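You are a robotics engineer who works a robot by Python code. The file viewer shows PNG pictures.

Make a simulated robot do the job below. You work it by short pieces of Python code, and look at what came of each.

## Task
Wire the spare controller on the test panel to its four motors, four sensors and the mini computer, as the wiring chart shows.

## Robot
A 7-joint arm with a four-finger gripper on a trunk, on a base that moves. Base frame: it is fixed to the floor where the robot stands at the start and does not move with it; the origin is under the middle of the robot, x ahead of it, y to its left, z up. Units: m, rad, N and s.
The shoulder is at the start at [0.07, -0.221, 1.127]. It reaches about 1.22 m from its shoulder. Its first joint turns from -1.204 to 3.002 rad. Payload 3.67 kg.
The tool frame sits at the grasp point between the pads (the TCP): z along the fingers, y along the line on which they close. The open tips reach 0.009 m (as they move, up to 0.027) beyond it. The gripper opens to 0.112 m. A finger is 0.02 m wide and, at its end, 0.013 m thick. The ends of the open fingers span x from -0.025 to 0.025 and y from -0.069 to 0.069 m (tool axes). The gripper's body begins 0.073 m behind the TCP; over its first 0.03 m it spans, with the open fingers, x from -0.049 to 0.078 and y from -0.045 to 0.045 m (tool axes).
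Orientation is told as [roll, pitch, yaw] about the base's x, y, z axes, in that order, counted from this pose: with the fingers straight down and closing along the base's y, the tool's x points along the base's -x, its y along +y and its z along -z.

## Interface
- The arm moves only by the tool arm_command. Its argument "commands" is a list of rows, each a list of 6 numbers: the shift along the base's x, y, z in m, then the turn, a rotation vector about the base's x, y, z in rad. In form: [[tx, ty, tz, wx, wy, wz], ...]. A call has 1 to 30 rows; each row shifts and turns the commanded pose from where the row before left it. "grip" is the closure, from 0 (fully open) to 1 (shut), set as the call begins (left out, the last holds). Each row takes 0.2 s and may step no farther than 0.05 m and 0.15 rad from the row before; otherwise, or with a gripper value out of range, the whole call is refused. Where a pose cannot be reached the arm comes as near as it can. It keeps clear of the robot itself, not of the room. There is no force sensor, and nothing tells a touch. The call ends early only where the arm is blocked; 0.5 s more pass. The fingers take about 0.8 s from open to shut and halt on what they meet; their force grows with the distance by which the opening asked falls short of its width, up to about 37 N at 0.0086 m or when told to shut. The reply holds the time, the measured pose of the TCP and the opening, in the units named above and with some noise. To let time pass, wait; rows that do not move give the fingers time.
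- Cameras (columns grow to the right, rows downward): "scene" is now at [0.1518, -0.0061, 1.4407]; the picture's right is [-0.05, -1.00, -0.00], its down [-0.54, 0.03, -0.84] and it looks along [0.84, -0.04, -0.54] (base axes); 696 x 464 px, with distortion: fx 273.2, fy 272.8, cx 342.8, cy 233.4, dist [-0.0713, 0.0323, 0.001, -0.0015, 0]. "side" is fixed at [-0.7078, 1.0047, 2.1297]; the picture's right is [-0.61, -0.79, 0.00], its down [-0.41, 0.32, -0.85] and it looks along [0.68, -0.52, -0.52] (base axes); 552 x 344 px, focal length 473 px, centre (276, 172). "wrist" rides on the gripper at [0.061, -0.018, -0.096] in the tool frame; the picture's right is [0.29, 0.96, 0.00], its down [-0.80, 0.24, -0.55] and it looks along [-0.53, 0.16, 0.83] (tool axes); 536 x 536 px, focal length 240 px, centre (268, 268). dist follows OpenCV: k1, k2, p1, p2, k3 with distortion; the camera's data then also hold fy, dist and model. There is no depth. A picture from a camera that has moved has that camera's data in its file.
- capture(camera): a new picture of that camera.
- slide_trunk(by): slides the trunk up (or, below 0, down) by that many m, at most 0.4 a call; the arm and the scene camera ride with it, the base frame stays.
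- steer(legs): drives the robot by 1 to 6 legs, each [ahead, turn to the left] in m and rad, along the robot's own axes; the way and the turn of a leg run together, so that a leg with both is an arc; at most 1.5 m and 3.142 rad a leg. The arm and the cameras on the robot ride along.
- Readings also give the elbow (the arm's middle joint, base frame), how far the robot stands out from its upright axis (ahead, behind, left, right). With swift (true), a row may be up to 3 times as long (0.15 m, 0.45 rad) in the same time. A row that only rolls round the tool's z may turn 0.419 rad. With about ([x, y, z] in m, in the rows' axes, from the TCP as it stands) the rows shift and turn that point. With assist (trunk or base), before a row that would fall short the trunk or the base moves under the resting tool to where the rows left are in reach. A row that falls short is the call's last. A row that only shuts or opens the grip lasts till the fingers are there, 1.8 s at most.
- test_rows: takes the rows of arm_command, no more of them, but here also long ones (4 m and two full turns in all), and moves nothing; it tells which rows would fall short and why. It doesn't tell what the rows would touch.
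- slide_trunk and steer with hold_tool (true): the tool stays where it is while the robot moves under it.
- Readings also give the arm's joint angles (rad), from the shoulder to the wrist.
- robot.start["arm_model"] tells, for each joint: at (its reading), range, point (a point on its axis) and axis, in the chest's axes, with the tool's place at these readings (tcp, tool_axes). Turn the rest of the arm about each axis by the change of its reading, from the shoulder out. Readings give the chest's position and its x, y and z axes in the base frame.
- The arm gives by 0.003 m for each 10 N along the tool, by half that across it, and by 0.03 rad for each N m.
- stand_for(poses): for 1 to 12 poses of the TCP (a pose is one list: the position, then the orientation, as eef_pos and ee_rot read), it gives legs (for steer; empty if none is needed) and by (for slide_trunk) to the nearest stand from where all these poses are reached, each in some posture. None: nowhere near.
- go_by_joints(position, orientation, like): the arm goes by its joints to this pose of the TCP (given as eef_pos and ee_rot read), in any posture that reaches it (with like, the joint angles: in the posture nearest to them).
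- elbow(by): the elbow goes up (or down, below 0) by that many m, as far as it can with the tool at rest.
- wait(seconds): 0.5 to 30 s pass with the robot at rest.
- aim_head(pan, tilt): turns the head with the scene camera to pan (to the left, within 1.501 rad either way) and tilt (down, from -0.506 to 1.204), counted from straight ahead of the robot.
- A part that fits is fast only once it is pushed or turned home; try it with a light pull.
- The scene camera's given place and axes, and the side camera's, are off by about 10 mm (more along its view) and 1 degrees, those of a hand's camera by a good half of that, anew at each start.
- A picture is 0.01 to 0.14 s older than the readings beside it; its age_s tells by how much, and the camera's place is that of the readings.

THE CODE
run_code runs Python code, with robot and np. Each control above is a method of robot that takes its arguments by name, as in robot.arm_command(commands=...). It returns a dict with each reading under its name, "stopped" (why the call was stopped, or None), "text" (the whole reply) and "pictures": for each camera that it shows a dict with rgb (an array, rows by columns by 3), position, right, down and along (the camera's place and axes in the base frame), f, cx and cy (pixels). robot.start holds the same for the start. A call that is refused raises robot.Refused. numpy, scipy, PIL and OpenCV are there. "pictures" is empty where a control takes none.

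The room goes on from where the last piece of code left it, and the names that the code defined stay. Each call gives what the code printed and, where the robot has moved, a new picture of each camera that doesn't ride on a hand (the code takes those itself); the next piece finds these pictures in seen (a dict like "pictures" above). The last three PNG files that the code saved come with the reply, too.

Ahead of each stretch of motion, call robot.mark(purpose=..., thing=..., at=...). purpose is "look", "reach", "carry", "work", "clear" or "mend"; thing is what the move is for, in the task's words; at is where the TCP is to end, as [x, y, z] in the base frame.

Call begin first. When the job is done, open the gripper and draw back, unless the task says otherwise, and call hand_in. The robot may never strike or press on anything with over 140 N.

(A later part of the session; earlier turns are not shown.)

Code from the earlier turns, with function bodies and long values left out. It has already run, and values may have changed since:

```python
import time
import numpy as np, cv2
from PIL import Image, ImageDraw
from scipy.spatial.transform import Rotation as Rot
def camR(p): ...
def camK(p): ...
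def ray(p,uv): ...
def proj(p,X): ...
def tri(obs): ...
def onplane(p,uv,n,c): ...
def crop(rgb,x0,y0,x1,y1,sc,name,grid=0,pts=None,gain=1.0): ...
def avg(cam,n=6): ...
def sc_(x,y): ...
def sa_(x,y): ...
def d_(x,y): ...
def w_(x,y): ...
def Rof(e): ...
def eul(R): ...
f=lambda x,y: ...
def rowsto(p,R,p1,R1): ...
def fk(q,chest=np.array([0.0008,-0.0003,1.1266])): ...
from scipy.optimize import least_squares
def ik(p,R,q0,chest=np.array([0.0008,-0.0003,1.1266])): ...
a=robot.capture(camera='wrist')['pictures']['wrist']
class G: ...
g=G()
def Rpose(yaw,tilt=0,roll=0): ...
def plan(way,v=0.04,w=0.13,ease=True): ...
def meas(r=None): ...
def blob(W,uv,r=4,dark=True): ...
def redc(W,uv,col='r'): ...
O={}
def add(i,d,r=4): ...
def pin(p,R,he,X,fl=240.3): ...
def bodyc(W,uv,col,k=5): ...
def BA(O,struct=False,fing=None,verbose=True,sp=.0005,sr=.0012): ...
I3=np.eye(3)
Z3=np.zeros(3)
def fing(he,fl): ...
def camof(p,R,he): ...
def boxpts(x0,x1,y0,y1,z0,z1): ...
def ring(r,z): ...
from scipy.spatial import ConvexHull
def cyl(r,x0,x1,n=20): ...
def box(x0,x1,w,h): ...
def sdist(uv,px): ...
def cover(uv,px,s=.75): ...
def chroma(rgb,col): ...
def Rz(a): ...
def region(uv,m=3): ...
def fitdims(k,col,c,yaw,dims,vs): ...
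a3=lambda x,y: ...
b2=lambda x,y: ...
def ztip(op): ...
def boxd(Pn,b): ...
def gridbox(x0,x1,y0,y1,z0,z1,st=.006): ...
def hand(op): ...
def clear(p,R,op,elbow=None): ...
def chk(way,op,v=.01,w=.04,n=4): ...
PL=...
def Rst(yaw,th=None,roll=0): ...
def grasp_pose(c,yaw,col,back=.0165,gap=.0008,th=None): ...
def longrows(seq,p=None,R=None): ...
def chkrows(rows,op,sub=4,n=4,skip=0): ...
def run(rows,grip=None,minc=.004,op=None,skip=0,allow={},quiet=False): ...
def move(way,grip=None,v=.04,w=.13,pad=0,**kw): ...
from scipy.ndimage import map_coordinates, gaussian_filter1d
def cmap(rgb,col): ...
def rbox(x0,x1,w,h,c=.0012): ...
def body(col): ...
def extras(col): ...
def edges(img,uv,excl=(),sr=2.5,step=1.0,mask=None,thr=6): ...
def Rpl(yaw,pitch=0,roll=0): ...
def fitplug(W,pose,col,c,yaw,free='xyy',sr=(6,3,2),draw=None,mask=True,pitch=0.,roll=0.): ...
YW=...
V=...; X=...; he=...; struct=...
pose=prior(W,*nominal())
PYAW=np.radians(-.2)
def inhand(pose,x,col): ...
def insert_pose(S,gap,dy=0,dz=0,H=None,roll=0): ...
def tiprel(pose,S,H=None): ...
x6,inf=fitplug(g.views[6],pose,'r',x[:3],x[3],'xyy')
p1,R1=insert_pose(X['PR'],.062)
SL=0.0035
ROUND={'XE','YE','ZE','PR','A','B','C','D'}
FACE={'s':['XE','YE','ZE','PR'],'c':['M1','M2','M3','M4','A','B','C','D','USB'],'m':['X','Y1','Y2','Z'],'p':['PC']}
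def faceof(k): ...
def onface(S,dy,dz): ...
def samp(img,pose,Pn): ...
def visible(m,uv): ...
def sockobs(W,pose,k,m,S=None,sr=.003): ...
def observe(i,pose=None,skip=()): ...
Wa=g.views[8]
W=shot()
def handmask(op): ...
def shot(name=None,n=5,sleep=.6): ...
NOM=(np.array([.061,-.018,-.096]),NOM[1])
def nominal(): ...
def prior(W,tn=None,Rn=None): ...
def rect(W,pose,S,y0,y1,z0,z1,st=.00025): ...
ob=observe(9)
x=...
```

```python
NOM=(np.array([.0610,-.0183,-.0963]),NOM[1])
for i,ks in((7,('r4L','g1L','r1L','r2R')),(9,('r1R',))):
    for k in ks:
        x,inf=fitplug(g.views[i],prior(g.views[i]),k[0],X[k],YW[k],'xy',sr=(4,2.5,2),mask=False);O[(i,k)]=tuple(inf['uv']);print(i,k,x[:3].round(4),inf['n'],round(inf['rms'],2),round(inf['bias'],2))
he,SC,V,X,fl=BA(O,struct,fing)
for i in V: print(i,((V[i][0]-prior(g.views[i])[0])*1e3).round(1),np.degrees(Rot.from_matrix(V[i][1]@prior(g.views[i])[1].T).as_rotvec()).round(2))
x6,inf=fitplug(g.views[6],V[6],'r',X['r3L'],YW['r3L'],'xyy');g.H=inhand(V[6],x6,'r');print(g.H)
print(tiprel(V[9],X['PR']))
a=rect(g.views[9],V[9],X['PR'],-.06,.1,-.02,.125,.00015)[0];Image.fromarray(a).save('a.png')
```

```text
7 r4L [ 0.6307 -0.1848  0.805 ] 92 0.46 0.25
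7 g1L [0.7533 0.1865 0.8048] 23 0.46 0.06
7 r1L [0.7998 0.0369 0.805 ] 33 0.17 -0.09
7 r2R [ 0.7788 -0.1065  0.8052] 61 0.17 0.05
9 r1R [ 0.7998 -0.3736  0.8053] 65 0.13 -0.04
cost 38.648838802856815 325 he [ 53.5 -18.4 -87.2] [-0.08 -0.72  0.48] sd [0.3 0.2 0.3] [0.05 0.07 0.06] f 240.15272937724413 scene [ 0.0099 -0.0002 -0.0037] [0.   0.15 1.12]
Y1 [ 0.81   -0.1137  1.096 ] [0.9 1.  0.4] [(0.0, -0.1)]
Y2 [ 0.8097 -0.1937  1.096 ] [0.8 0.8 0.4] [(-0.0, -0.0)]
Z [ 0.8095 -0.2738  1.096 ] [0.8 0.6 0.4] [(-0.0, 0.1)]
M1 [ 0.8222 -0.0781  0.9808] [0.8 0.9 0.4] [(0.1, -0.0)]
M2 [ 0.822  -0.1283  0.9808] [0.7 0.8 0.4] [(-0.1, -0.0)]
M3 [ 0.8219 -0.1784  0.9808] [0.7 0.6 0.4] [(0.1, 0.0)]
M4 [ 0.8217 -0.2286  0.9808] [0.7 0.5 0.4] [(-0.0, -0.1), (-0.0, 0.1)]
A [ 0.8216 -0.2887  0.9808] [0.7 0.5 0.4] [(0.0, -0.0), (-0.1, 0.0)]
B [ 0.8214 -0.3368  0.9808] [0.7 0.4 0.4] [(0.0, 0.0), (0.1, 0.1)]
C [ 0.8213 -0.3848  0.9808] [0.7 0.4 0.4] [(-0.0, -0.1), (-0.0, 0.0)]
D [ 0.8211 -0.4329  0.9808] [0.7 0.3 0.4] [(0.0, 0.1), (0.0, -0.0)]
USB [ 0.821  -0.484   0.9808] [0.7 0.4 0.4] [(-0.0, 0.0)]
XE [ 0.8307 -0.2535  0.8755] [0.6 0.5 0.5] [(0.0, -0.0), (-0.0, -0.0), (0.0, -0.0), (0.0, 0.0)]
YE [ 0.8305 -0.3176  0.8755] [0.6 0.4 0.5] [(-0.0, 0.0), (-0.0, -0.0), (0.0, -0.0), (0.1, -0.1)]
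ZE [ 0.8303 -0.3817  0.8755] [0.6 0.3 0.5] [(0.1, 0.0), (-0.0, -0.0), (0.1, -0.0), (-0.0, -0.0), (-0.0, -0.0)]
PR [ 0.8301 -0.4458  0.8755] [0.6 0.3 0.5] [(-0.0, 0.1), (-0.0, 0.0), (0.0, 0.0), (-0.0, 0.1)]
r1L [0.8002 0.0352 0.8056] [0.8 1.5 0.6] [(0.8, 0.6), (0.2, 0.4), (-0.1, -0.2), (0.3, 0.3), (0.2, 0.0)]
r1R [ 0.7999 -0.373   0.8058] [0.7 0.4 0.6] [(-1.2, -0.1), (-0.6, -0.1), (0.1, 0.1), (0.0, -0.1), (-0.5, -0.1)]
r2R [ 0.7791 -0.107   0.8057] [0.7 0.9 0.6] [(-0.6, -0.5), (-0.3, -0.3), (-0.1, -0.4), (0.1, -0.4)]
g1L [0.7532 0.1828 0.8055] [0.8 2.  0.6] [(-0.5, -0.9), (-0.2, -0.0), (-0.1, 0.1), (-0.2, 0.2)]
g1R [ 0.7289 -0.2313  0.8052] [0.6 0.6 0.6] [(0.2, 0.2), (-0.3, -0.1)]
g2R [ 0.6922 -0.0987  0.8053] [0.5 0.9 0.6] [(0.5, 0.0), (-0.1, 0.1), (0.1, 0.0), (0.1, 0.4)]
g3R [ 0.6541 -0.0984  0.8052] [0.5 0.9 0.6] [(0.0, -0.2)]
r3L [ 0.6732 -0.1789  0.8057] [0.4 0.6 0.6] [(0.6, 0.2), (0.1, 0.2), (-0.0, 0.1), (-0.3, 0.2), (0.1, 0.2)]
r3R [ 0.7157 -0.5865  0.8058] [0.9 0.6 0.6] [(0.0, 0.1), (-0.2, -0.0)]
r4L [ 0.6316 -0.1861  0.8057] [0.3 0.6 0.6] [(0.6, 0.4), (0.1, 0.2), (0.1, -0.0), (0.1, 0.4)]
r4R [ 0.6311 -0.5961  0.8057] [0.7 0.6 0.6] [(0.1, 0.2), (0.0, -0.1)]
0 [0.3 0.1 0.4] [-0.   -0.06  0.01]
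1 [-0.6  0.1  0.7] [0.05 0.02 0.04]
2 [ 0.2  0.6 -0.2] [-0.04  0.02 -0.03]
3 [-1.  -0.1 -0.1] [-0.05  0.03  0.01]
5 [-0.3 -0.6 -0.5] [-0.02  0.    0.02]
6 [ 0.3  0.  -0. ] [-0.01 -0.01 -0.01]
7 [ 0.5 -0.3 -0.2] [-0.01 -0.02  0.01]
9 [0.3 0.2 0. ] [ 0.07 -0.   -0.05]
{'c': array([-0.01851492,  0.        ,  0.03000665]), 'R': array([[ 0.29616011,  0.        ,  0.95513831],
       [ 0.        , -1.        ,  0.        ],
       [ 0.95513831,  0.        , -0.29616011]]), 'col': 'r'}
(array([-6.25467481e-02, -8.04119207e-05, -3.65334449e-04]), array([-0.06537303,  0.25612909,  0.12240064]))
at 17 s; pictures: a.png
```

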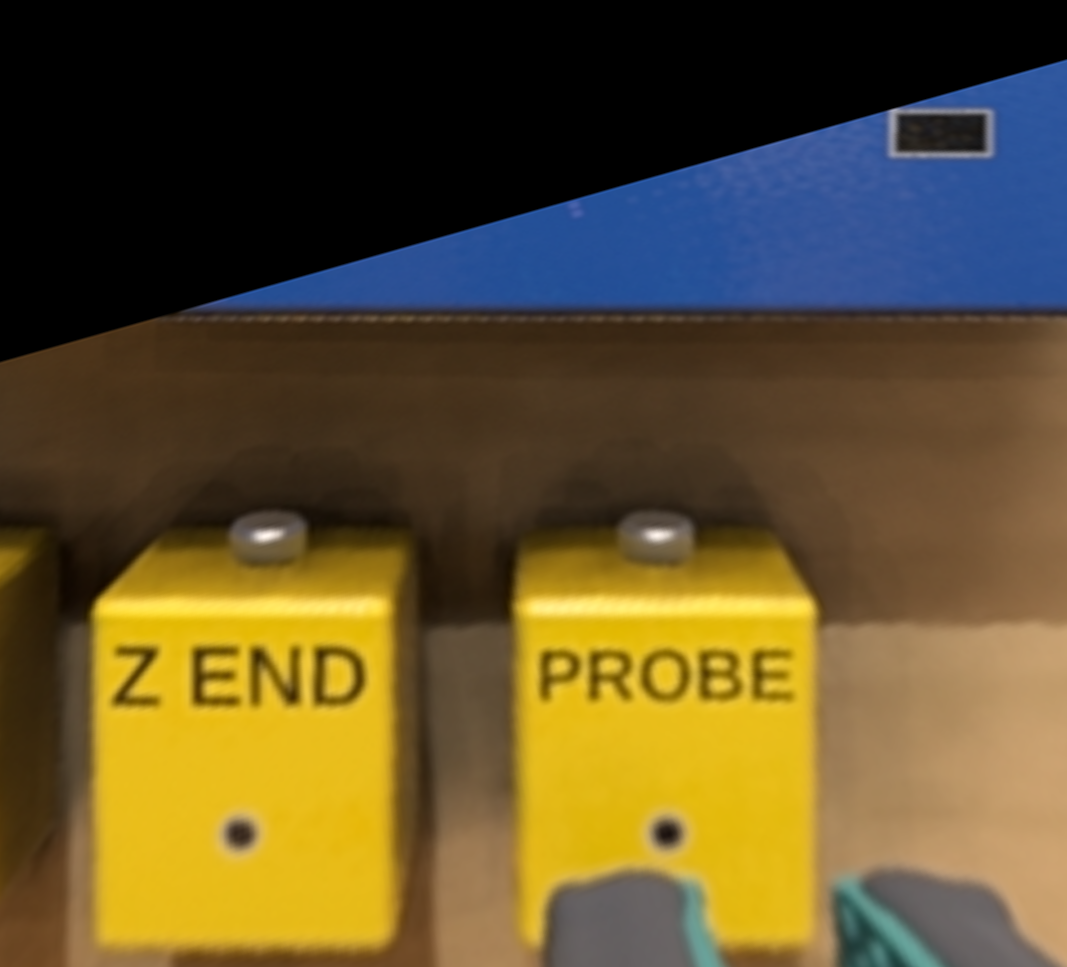

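```python
def patches(W,pose,face,S):
    """well-textured spots on one face plane, from a view whose pose is known"""
    m=handmask(W['open']);out=[];gi=W['rgb'].astype(float).mean(2)
    if face=='s': cen=[(X[k][1]+u,X[k][2]+.0235,.0065,.006) for k in FACE['s'] for u in(-.013,0,.013)]
    elif face=='c': cen=[(X[k][1]+u,X[k][2]+.0255,.009,.009) for k in FACE['c'] for u in(-.009,.009)]
    elif face=='m': cen=[(X[k][1]+u,X[k][2]+.0255,.010,.011) for k in FACE['m'] if k in X for u in((0,) if len(k)==1 else(-.007,.007))]
    else: cen=[(X['PC'][1]+u,X['PC'][2]+.025,.009,.011) for u in(-.008,.008)]
    for y,z,hy,hz in cen:
        dy,dz=np.meshgrid(np.arange(-hy,hy,.0004),np.arange(-hz,hz,.0004));c=onface(S,np.array(y-S[1]),np.array(z-S[2]))
        if ((c-pose[0])@pose[1]-he[0])@he[1][:,2]<.03: continue
        a,uv=samp(gi,pose,onface(c,dy,dz))
        if visible(m,uv) and a.std()>8: out.append((c,dy,dz,gaussian_filter(a,1.2)))
    return out
from scipy.ndimage import gaussian_filter
def match(W,pose,pt,m):
    c,dy,dz,a=pt;gi=W['rgb'].astype(float).mean(2)
    if ((c-pose[0])@pose[1]-he[0])@he[1][:,2]<.03: return None
    if not visible(m,samp(gi,pose,onface(c,dy,dz))[1]): return None
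    hp=lambda a:(lambda b:(b-b.mean())/b.std())((a-gaussian_filter(a,8))[3:-3,3:-3])
    an=hp(a)
    def res(d): return (hp(gaussian_filter(samp(gi,pose,onface(c,dy+d[0]*1e-3,dz+d[1]*1e-3))[0],1.2))-an).ravel()
    b=min((np.mean(res((u,v))**2),u,v) for u in np.arange(-2,2.1,1) for v in np.arange(-2,2.1,1))
    z=least_squares(res,np.array(b[1:])+1e-2,jac='3-point',diff_step=None);ncc=1-np.mean(z.fun**2)/2
    if ncc<.85: return None
    return pin(*pose,he,onface(c,z.x[0]*1e-3,z.x[1]*1e-3))[0]
def localize(i,pts=(),verbose=True):
    W=g.views[i];pr=prior(W);pose=pr;m=handmask(W['open'])
    for it in range(2):
        ob=observe(i,pose);Pn=[X[k] for k in ob];U=[ob[k] for k in ob];sg=[.1]*len(U)
        for pt in pts:
            uv=match(W,pose,pt,m)
            if uv is not None: Pn.append(pt[0]);U.append(uv);sg.append(.2)
        if not U: print('no features');return pr
        Pn=np.array(Pn);U=np.array(U);sg=np.array(sg)[:,None]
        un=lambda x:(pr[0]+x[:3],Rot.from_rotvec(x[3:]).as_matrix()@pr[1])
        z=least_squares(lambda x:np.r_[x[:3]/.0006,x[3:]/.001,((pin(*un(x),he,Pn)-U)/sg).ravel()],np.zeros(6),x_scale=1e-3,loss='soft_l1',f_scale=2);pose=un(z.x)
    if verbose: print('loc',list(ob),len(U)-len(ob),'patches; shift',(z.x[:3]*1e3).round(2),np.degrees(z.x[3:]).round(2),'rms px',np.sqrt(np.mean((pin(*pose,he,Pn)-U)**2)).round(2))
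    W['pose']=pose;W['ob']=ob
    return pose
def report(pose,k):
    t,a=tiprel(pose,X[k]);print('tip vs',k,'mm',(t*1e3).round(2),'deg',a.round(2));return t
def toward(pose,target,krot=.7):
    """commanded pose that brings the estimated pose to the target"""
    dR=Rot.from_rotvec(krot*Rot.from_matrix(target[1]@pose[1].T).as_rotvec()).as_matrix()
    tl=g.H['c']+g.H['R'][:,0]*(PL[g.H['col']]['L']/2+PL[g.H['col']]['tip'])
    Rn=dR@pose[1];pn=target[0]+target[1]@tl-Rn@tl
    return g.p+pn-pose[0],dR@g.R
pts=patches(g.views[9],V[9],'s',X['PR']);print(len(pts))
r=move([toward(V[9],insert_pose(X['PR'],.004))],v=.02)
W=shot('a.png');pose=localize(len(g.views)-1,pts);report(pose,'PR')
```

```text
9
clear [('finger/sens', 23.9, 4), ('finger/ctrl', 37.6, 4), ('knuckle/ctrl', 52.9, 4)] rows 4
t 18.8 pos [ 0.7763 -0.4466  0.9034] err [-1.5 -1.1  0.9] rot [-0.16 -0.07 -0.01] open 0.0118 ('q', [2.396, 0.696, -0.063, 2.094, 2.719, -0.932, -0.361], 'el', [0.3646, -0.5545, 1.3922], 'ch', [-0.0, -0.0015, 1.1259])
view 10 nu 1 diff 1.9
loc ['YE', 'ZE', 'USB'] 5 patches; shift [-0.49  1.07 -0.48] [-0.07  0.01  0.06] rms px 0.11
tip vs PR mm [-5.01  0.28  0.46] deg [-0.15 -0.17 -0.08]
at 19 s; pictures: scene, side, a.png
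```

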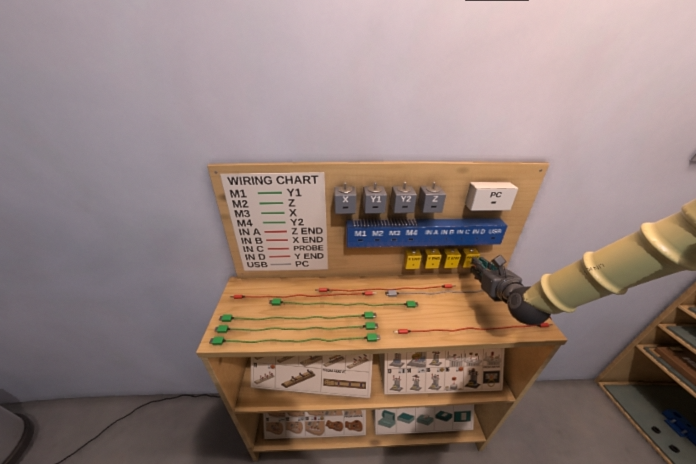

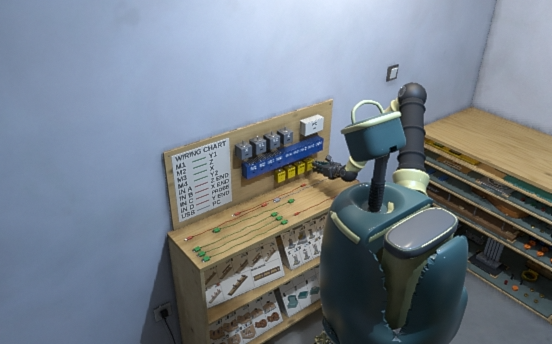

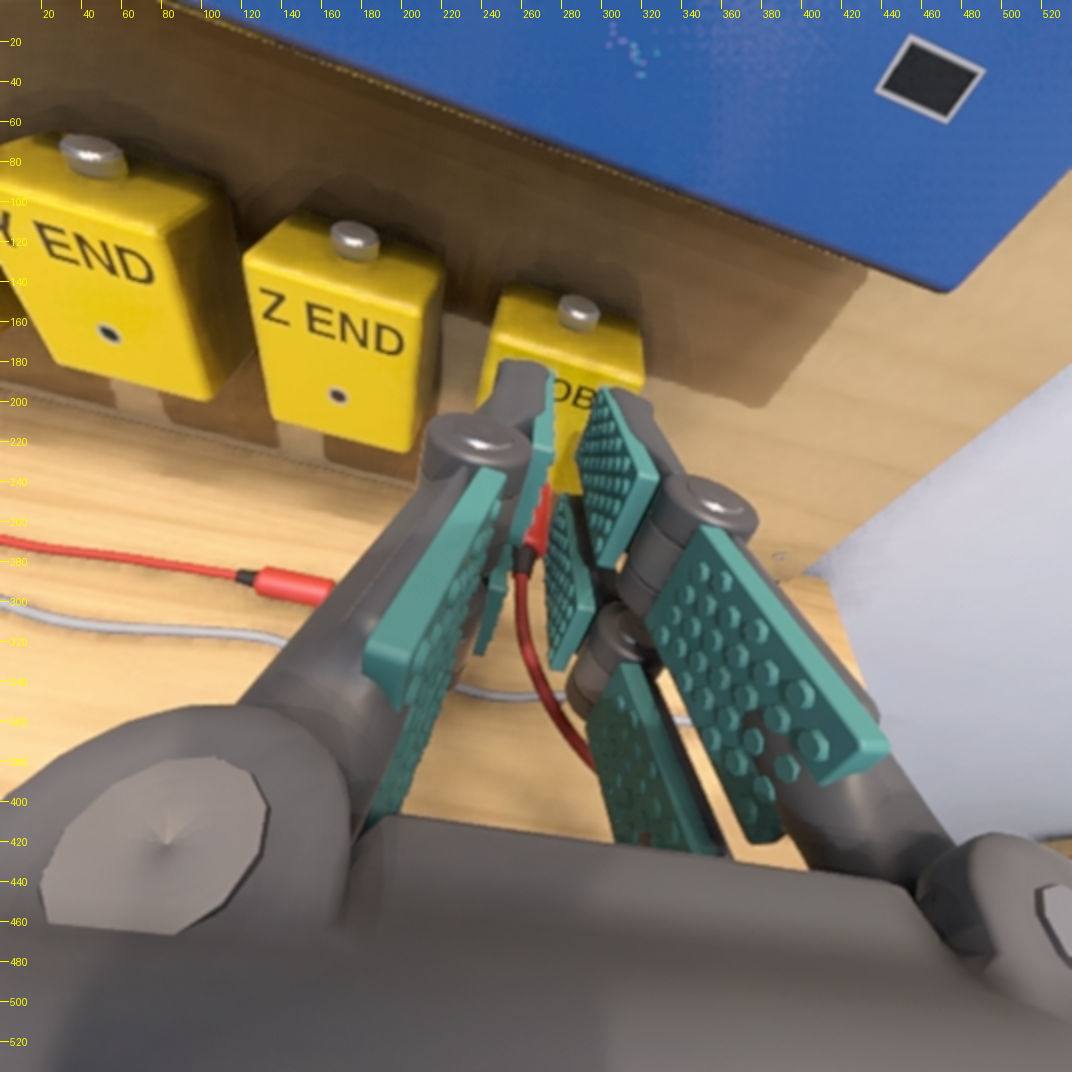

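```python
def inh_change(W,ref=None,name=None):
    ref=ref or g.ref
    a=np.hstack([ref['rgb'][215:300,240:300],W['rgb'][215:300,240:300]])
    if name: Image.fromarray(a).resize((120*8,85*8),Image.BICUBIC).save(name)
robot.mark(purpose='work',thing='push the red plug into the PROBE socket',at=insert_pose(X['PR'],-.014)[0].tolist())
r=move([toward(pose,insert_pose(X['PR'],-.004),0)],v=.004,minc=.001)
W=shot();pose=localize(len(g.views)-1,pts);report(pose,'PR');inh_change(W,name='a.png')
```

```text
clear [('finger/sens', 15.1, 4), ('finger/ctrl', 35.4, 4), ('knuckle/ctrl', 45.3, 4)] rows 4
t 19.9 pos [ 0.7842 -0.4469  0.9026] err [-2.7 -1.   0.5] rot [-0.23  0.05 -0.05] open 0.0118 ('q', [2.384, 0.689, -0.052, 2.075, 2.724, -0.925, -0.356], 'el', [0.3705, -0.5528, 1.3879], 'ch', [-0.0004, -0.0013, 1.1259])
view 11 nu 1 diff 8.67
loc ['YE', 'ZE', 'USB'] 4 patches; shift [-0.51  0.7  -0.7 ] [ 0.02 -0.01  0.01] rms px 0.11
tip vs PR mm [ 2.6   0.05 -0.25] deg [-0.21 -0.17 -0.14]
at 20 s; pictures: scene, side, a.png
```

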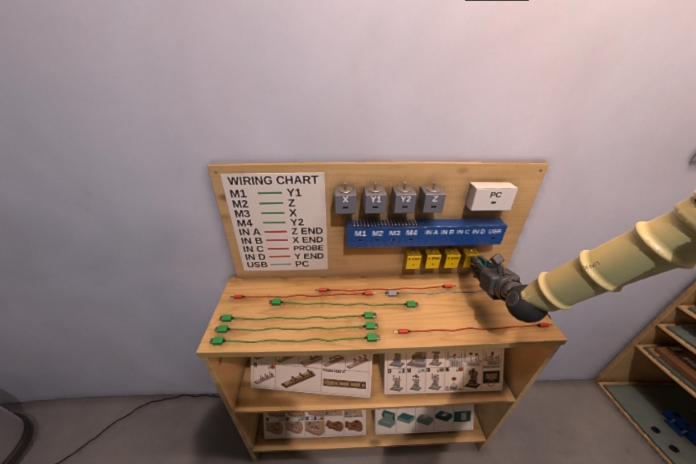

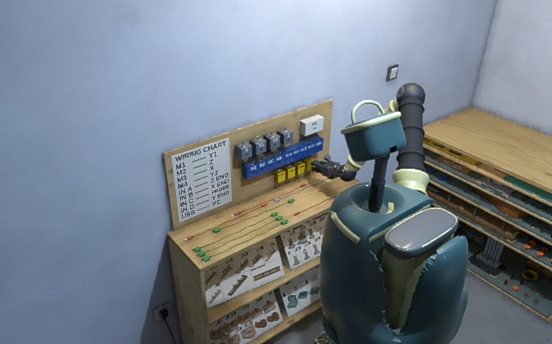

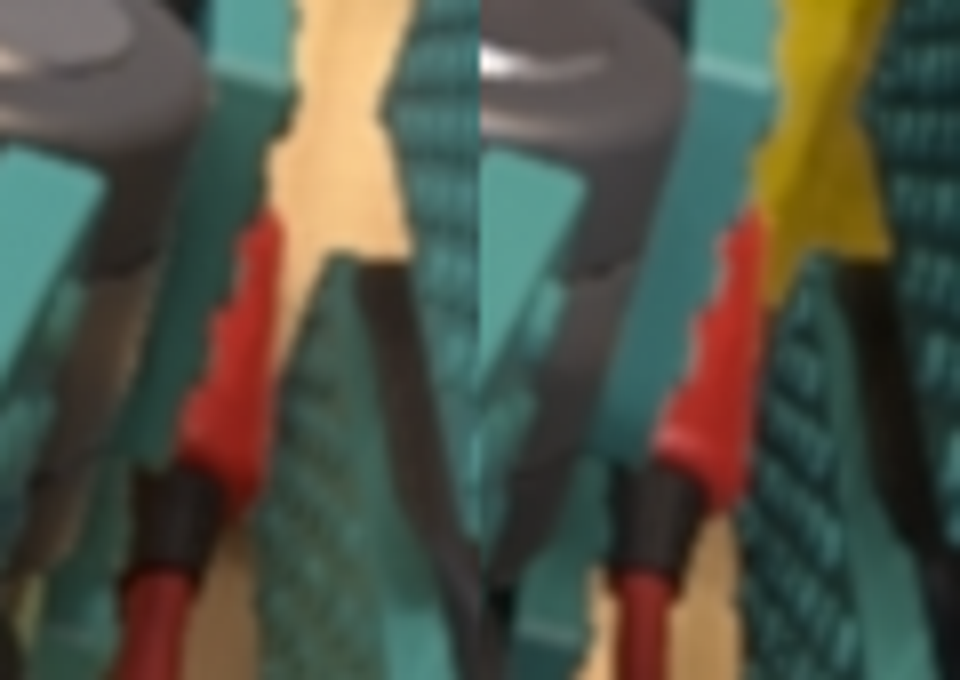

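```python
def shot(name=None,n=6,sleep=.7):
    time.sleep(sleep)
    ps=[robot.capture(camera='wrist')['pictures']['wrist'] for _ in range(n)][1:]
    W=dict(ps[-1]);W['rgb']=np.mean([q['rgb'] for q in ps],0).round().astype(np.uint8)
    U=list({tuple(q['position']):q for q in ps}.values())
    for k in('position','right','down','along'): W[k]=np.mean([q[k] for q in U],0)
    W['nu']=len(U);W['tp'],W['tR']=meas(); W['open']=g.last['opening']; W['cp']=g.p.copy();W['cR']=g.R.copy(); W['rd']={k:v for k,v in g.last.items() if k!='pictures'}
    g.views.append(W)
    if name: crop(W['rgb'],0,0,536,536,2,name,20,gain=1.2)
    print('view',len(g.views)-1,'nu',len(U),'diff',[round(float(np.abs(q['rgb'].astype(float)-ps[-1]['rgb']).mean()),1) for q in ps[:-1]]); return W
AX=Rz(PYAW)[:,0]
r=move([(g.p+AX*.0075,g.R)],v=.004,minc=.001)
W=shot();W['contact']=True;pose=localize(len(g.views)-1,pts);report(pose,'PR');inh_change(W,name='a.png');print('lag',((g.p-pose[0])*1e3).round(1))
```

```text
clear [('finger/sens', 8.1, 3), ('finger/ctrl', 33.2, 3), ('knuckle/ctrl', 39.1, 3)] rows 3
t 20.8 pos [ 0.7904 -0.4462  0.9025] err [-4.  -0.3  0.4] rot [-0.22  0.39 -0.06] open 0.0118 ('q', [2.379, 0.682, -0.047, 2.063, 2.731, -0.911, -0.351], 'el', [0.3766, -0.5515, 1.3908], 'ch', [-0.0022, -0.0007, 1.1247])
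view 12 nu 1 diff [1.0, 3.1, 3.0, 11.7]
loc ['YE', 'ZE', 'USB'] 4 patches; shift [-0.43 -0.12 -0.44] [ 0.02 -0.02  0.  ] rms px 0.12
tip vs PR mm [ 7.64  0.03 -0.46] deg [-0.18  0.22 -0.15]
lag [ 5.7 -0.5  0.3]
at 21 s; pictures: scene, side, a.png
```

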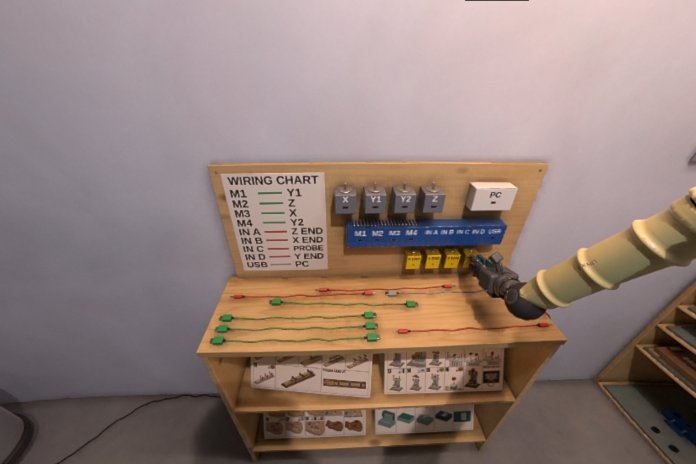

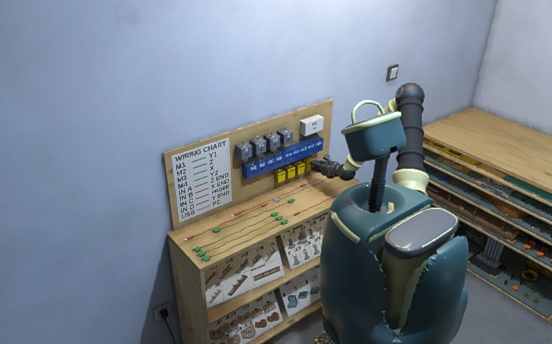

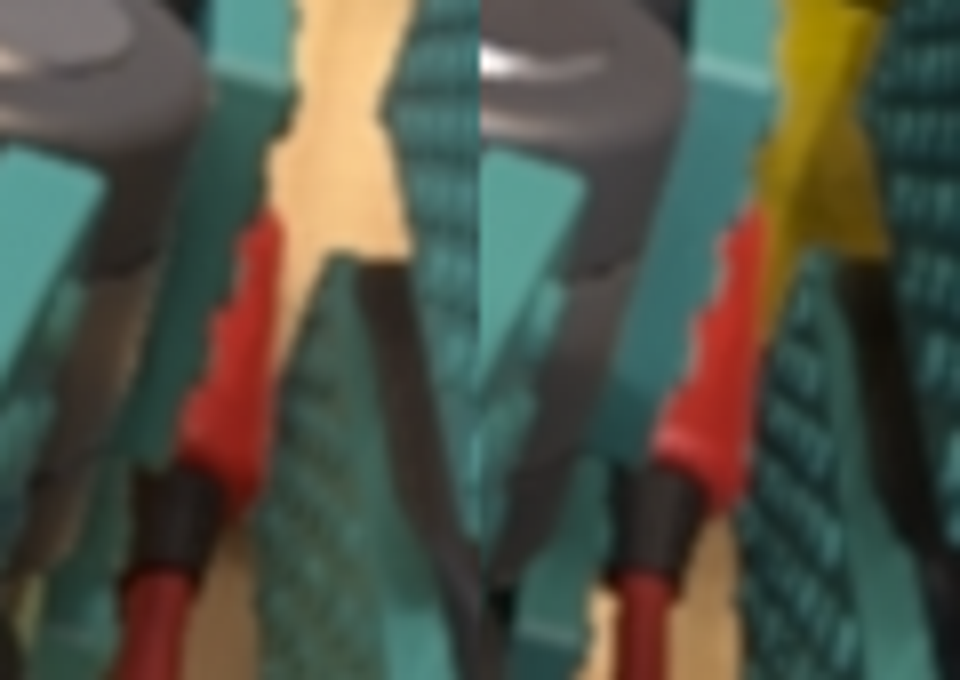

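```python
r=move([(g.p+AX*.0095,g.R)],v=.004,minc=-.003)
W=shot('b.png');W['contact']=True;pose=localize(len(g.views)-1,pts);report(pose,'PR');inh_change(W,name='a.png');print('lag',((g.p-pose[0])*1e3).round(1))
```

```text
clear [('finger/sens', -0.3, 4), ('finger/ctrl', 30.4, 4), ('finger/panel', 31.7, 4)] rows 4
t 21.7 pos [ 0.7938 -0.4454  0.9014] err [-10.1   0.5  -0.7] rot [-0.2   0.85 -0.11] open 0.0118 ('q', [2.375, 0.675, -0.042, 2.053, 2.738, -0.894, -0.347], 'el', [0.3778, -0.5487, 1.3879], 'ch', [-0.0015, -0.0001, 1.1244])
view 13 nu 1 diff [4.5, 2.8, 2.6, 1.0]
loc ['YE', 'ZE'] 4 patches; shift [-0.15  0.14  0.37] [ 0.02 -0.02  0.03] rms px 0.12
tip vs PR mm [11.96  0.16 -0.84] deg [-0.11  0.67 -0.17]
lag [10.7 -0.6  0.3]
at 22 s; pictures: scene, side, b.png, a.png
```

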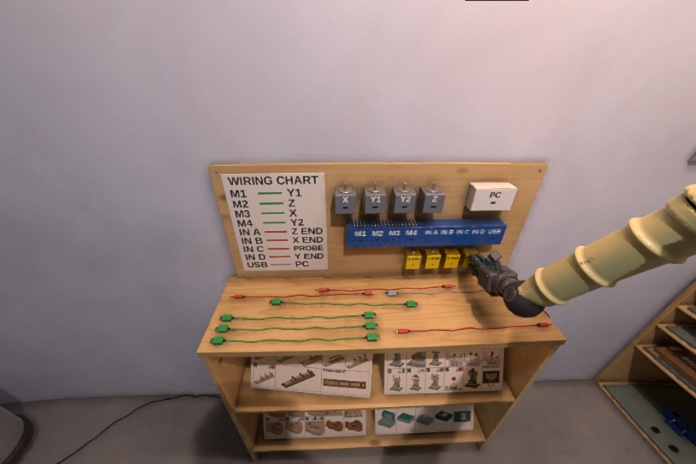

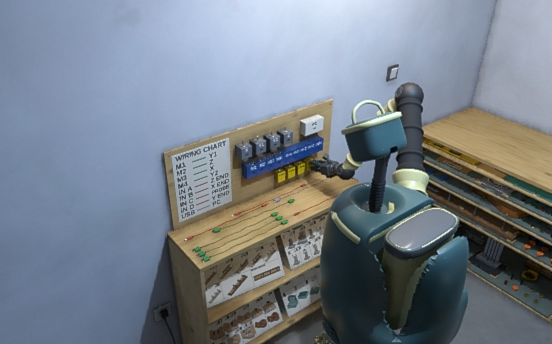

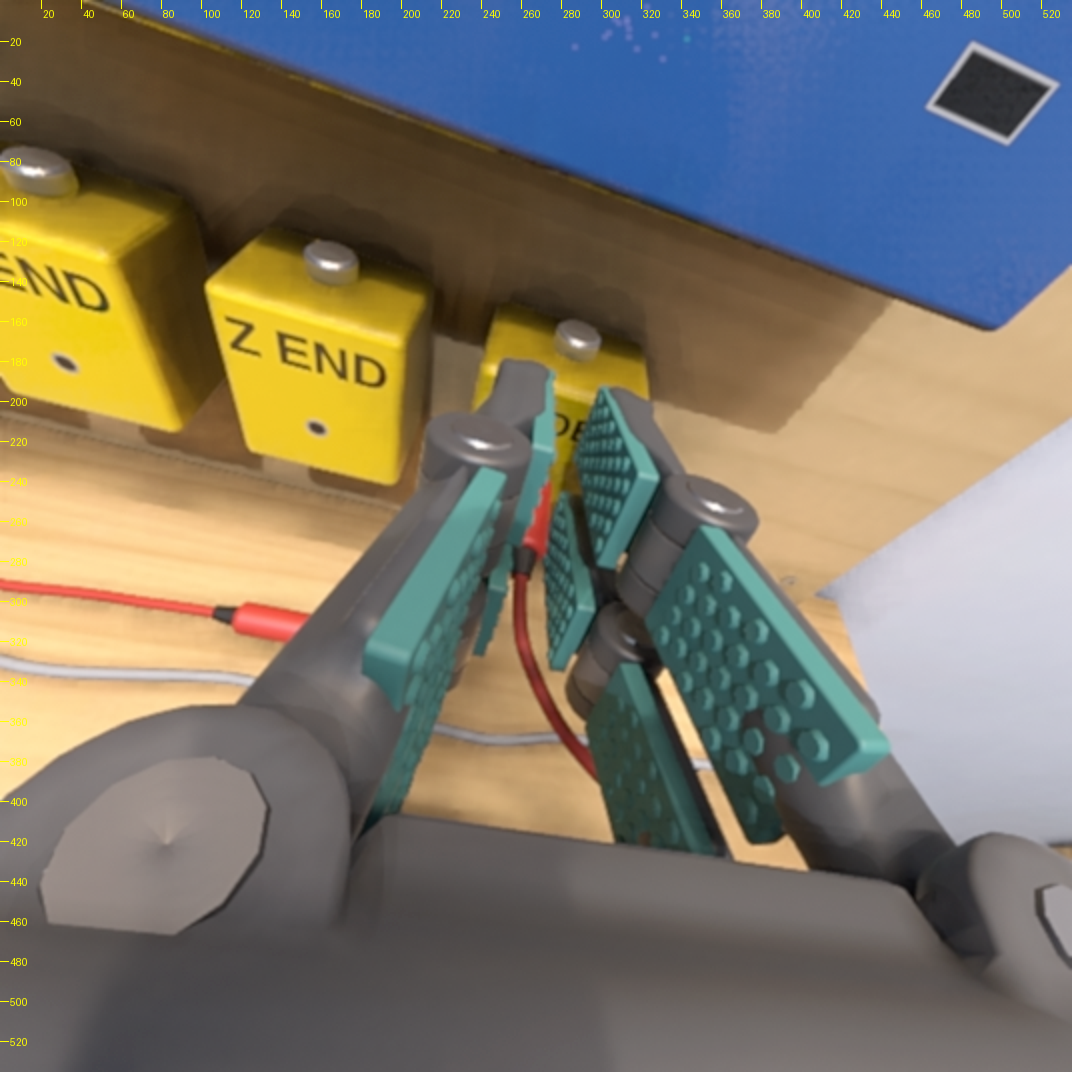

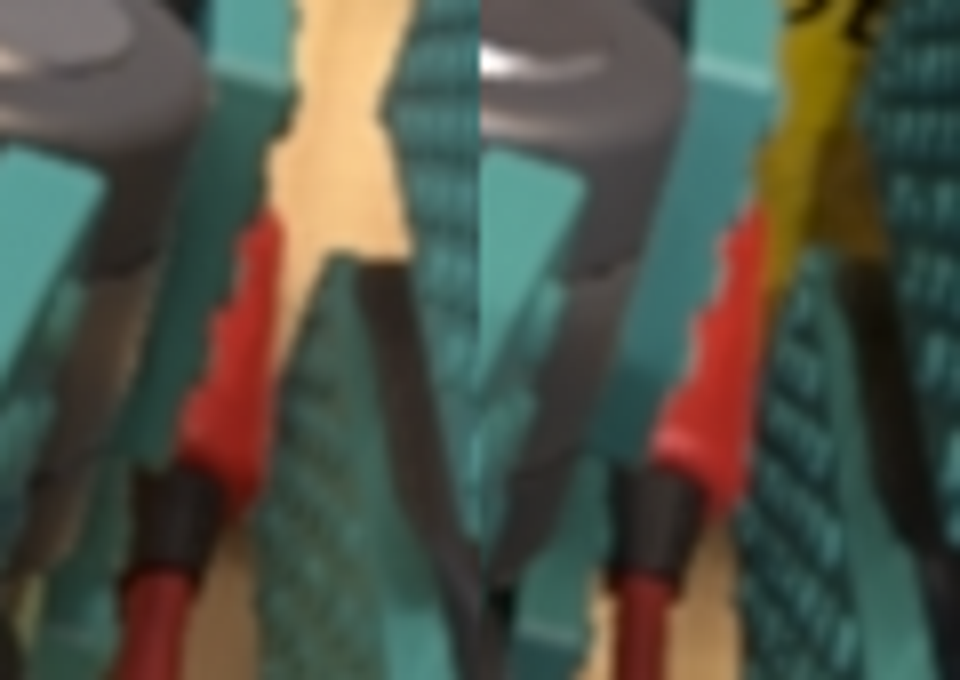

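```python
r=move([(g.p+AX*.004,g.R)],v=.003,minc=-.006)
W=shot();W['contact']=True;pose=localize(len(g.views)-1,pts);report(pose,'PR');inh_change(W,name='a.png');print('lag',((g.p-pose[0])*1e3).round(1))
```

```text
clear [('finger/sens', -3.2, 2), ('finger/panel', 27.7, 2), ('finger/ctrl', 29.2, 2)] rows 2
t 22.6 pos [ 0.7951 -0.446   0.9033] err [-12.8  -0.1   1.2] rot [-0.14  1.42 -0.3 ] open 0.0118 ('q', [2.375, 0.67, -0.042, 2.047, 2.744, -0.881, -0.344], 'el', [0.3776, -0.5477, 1.3923], 'ch', [-0.0019, -0.0002, 1.1243])
view 14 nu 1 diff [14.9, 7.2, 7.7, 12.2]
loc ['YE', 'ZE'] 4 patches; shift [-0.37  0.25 -1.18] [ 0.04 -0.02  0.02] rms px 0.15
tip vs PR mm [13.38  0.1  -1.31] deg [-0.07  1.23 -0.2 ]
lag [13.  -0.5  0.2]
at 23 s; pictures: scene, side, a.png
```

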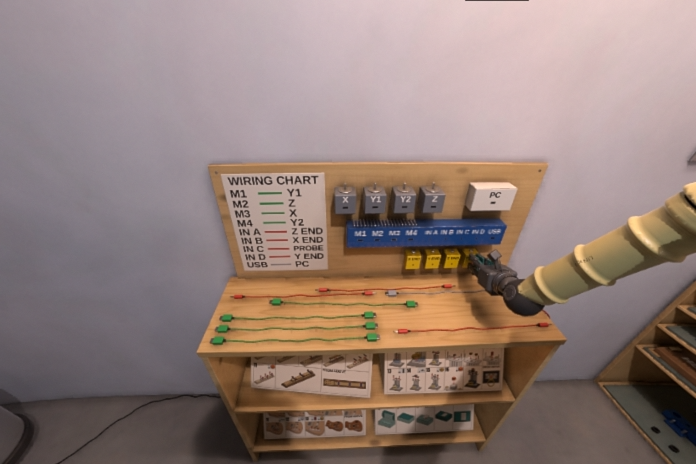

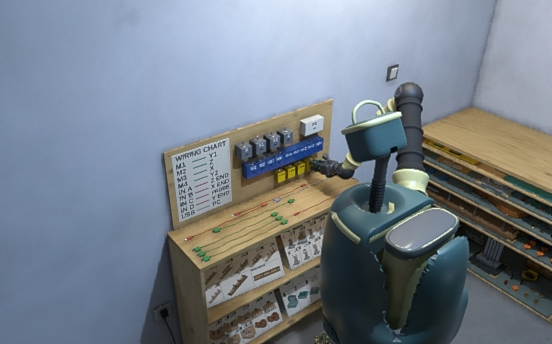

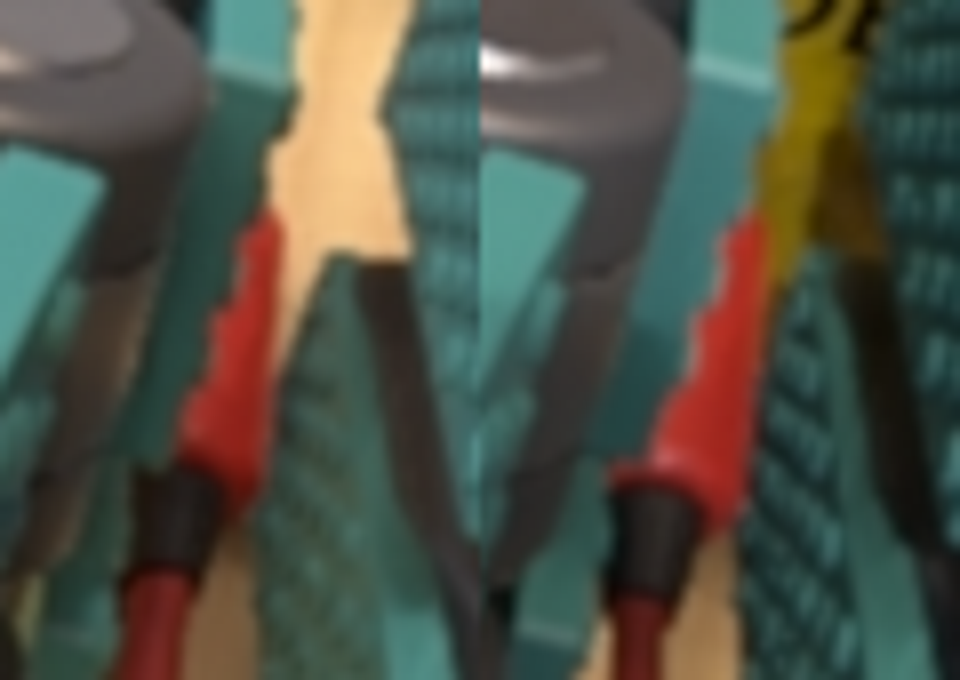

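```python
robot.mark(purpose='work',thing='light pull on the red plug in PROBE',at=(g.p-AX*.0135).tolist())
r=move([(g.p-AX*.0135,g.R)],v=.006,minc=-.006)
W=shot();W['contact']=True;pose=localize(len(g.views)-1,pts);report(pose,'PR');inh_change(W,name='a.png');print('lag',((g.p-pose[0])*1e3).round(1))
```

```text
clear [('finger/sens', -3.2, 1), ('finger/panel', 28.4, 1), ('finger/ctrl', 29.4, 1)] rows 4
t 23.6 pos [ 0.7951 -0.4459  0.9028] err [ 0.7 -0.   0.7] rot [-0.3   0.28 -0.27] open 0.0118 ('q', [2.374, 0.677, -0.042, 2.054, 2.733, -0.911, -0.347], 'el', [0.3784, -0.5484, 1.3897], 'ch', [0.0017, -0.0013, 1.1255])
view 15 nu 1 diff [1.7, 8.5, 2.5, 1.0]
loc ['YE', 'ZE'] 4 patches; shift [ 0.17  0.98 -0.75] [ 0.02 -0.01  0.03] rms px 0.14
tip vs PR mm [13.9   0.1  -0.87] deg [-0.24  0.07 -0.23]
lag [-0.5 -0.6  0.8]
at 24 s; pictures: scene, side, a.png
```

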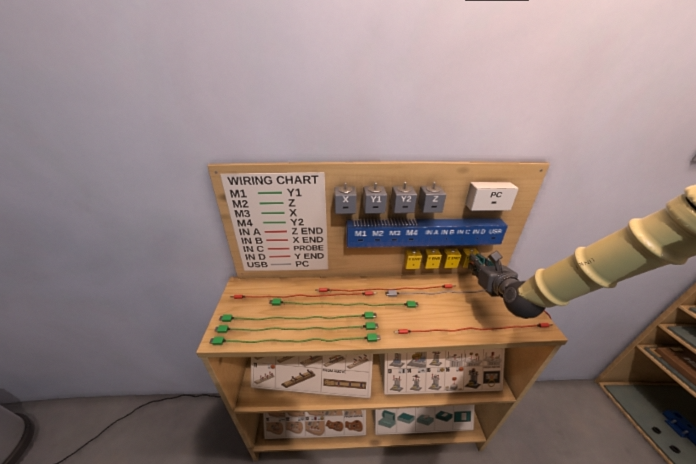

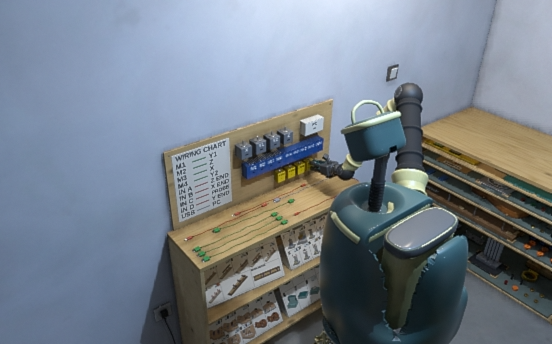

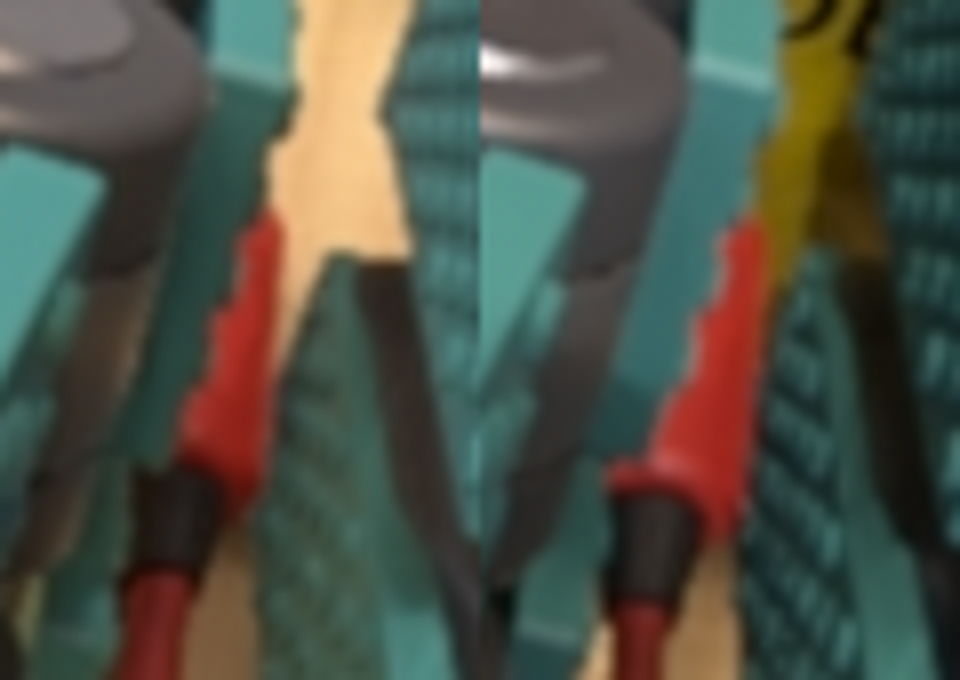

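```python
robot.mark(purpose='clear',thing='red plug in PROBE',at=(g.p+[-.02,0,.015]).tolist())
rows=np.r_[np.zeros((1,6)),plan([(g.p+[-.02,0,.015],g.R)],.012)]
r=run(rows,grip=1-.040/.112,minc=0.0)
g.filled.add('PR')
W=shot('b.png');pose=localize(len(g.views)-1,pts)
c=X['PR']-AX*.013
for fr in('xy','xyy','xyyp'):
    x,inf=fitplug(W,pose,'r',c,PYAW,fr,draw='a.png');print(((x[:3]-X['PR'])*1e3).round(2),np.degrees(x[3:]).round(2),inf)
S=avg('scene');crop(S['rgb'],380,240,580,350,7,'c.png',10)
```

```text
clear [('finger/sens', 7.4, 1), ('finger/ctrl', 26.3, 5), ('knuckle/ctrl', 38.7, 1)] rows 5
t 25.4 pos [ 0.7744 -0.4465  0.9168] err [ 0.  -0.6 -0.3] rot [-0.23  0.28 -0.23] open 0.0392 ('q', [2.429, 0.684, -0.08, 2.108, 2.73, -0.918, -0.356], 'el', [0.3616, -0.5525, 1.406], 'ch', [0.0012, -0.0011, 1.1256])
view 16 nu 1 diff [2.0, 4.1, 3.5, 3.0]
loc ['YE', 'D', 'USB'] 6 patches; shift [-0.77  1.09 -0.06] [-0.02  0.03  0.05] rms px 0.11
[-13.41  -0.2    0.  ] [-0.2  0.   0. ] {'n': 74, 'rms': 0.3258847381889957, 'bias': 0.16185939605222188, 'uv': array([261.1628902 , 249.74943799])}
[-13.42  -0.21   0.  ] [0.06 0.   0.  ] {'n': 74, 'rms': 0.3236557947832197, 'bias': 0.1574702659843581, 'uv': array([261.18338721, 249.76371027])}
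[-13.66  -0.21   0.  ] [ 0.51 -3.12  0.  ] {'n': 76, 'rms': 0.3147990140520659, 'bias': 0.12066504455000882, 'uv': array([261.14886051, 250.01699975])}
at 25 s; pictures: scene, side, b.png, a.png, c.png
```

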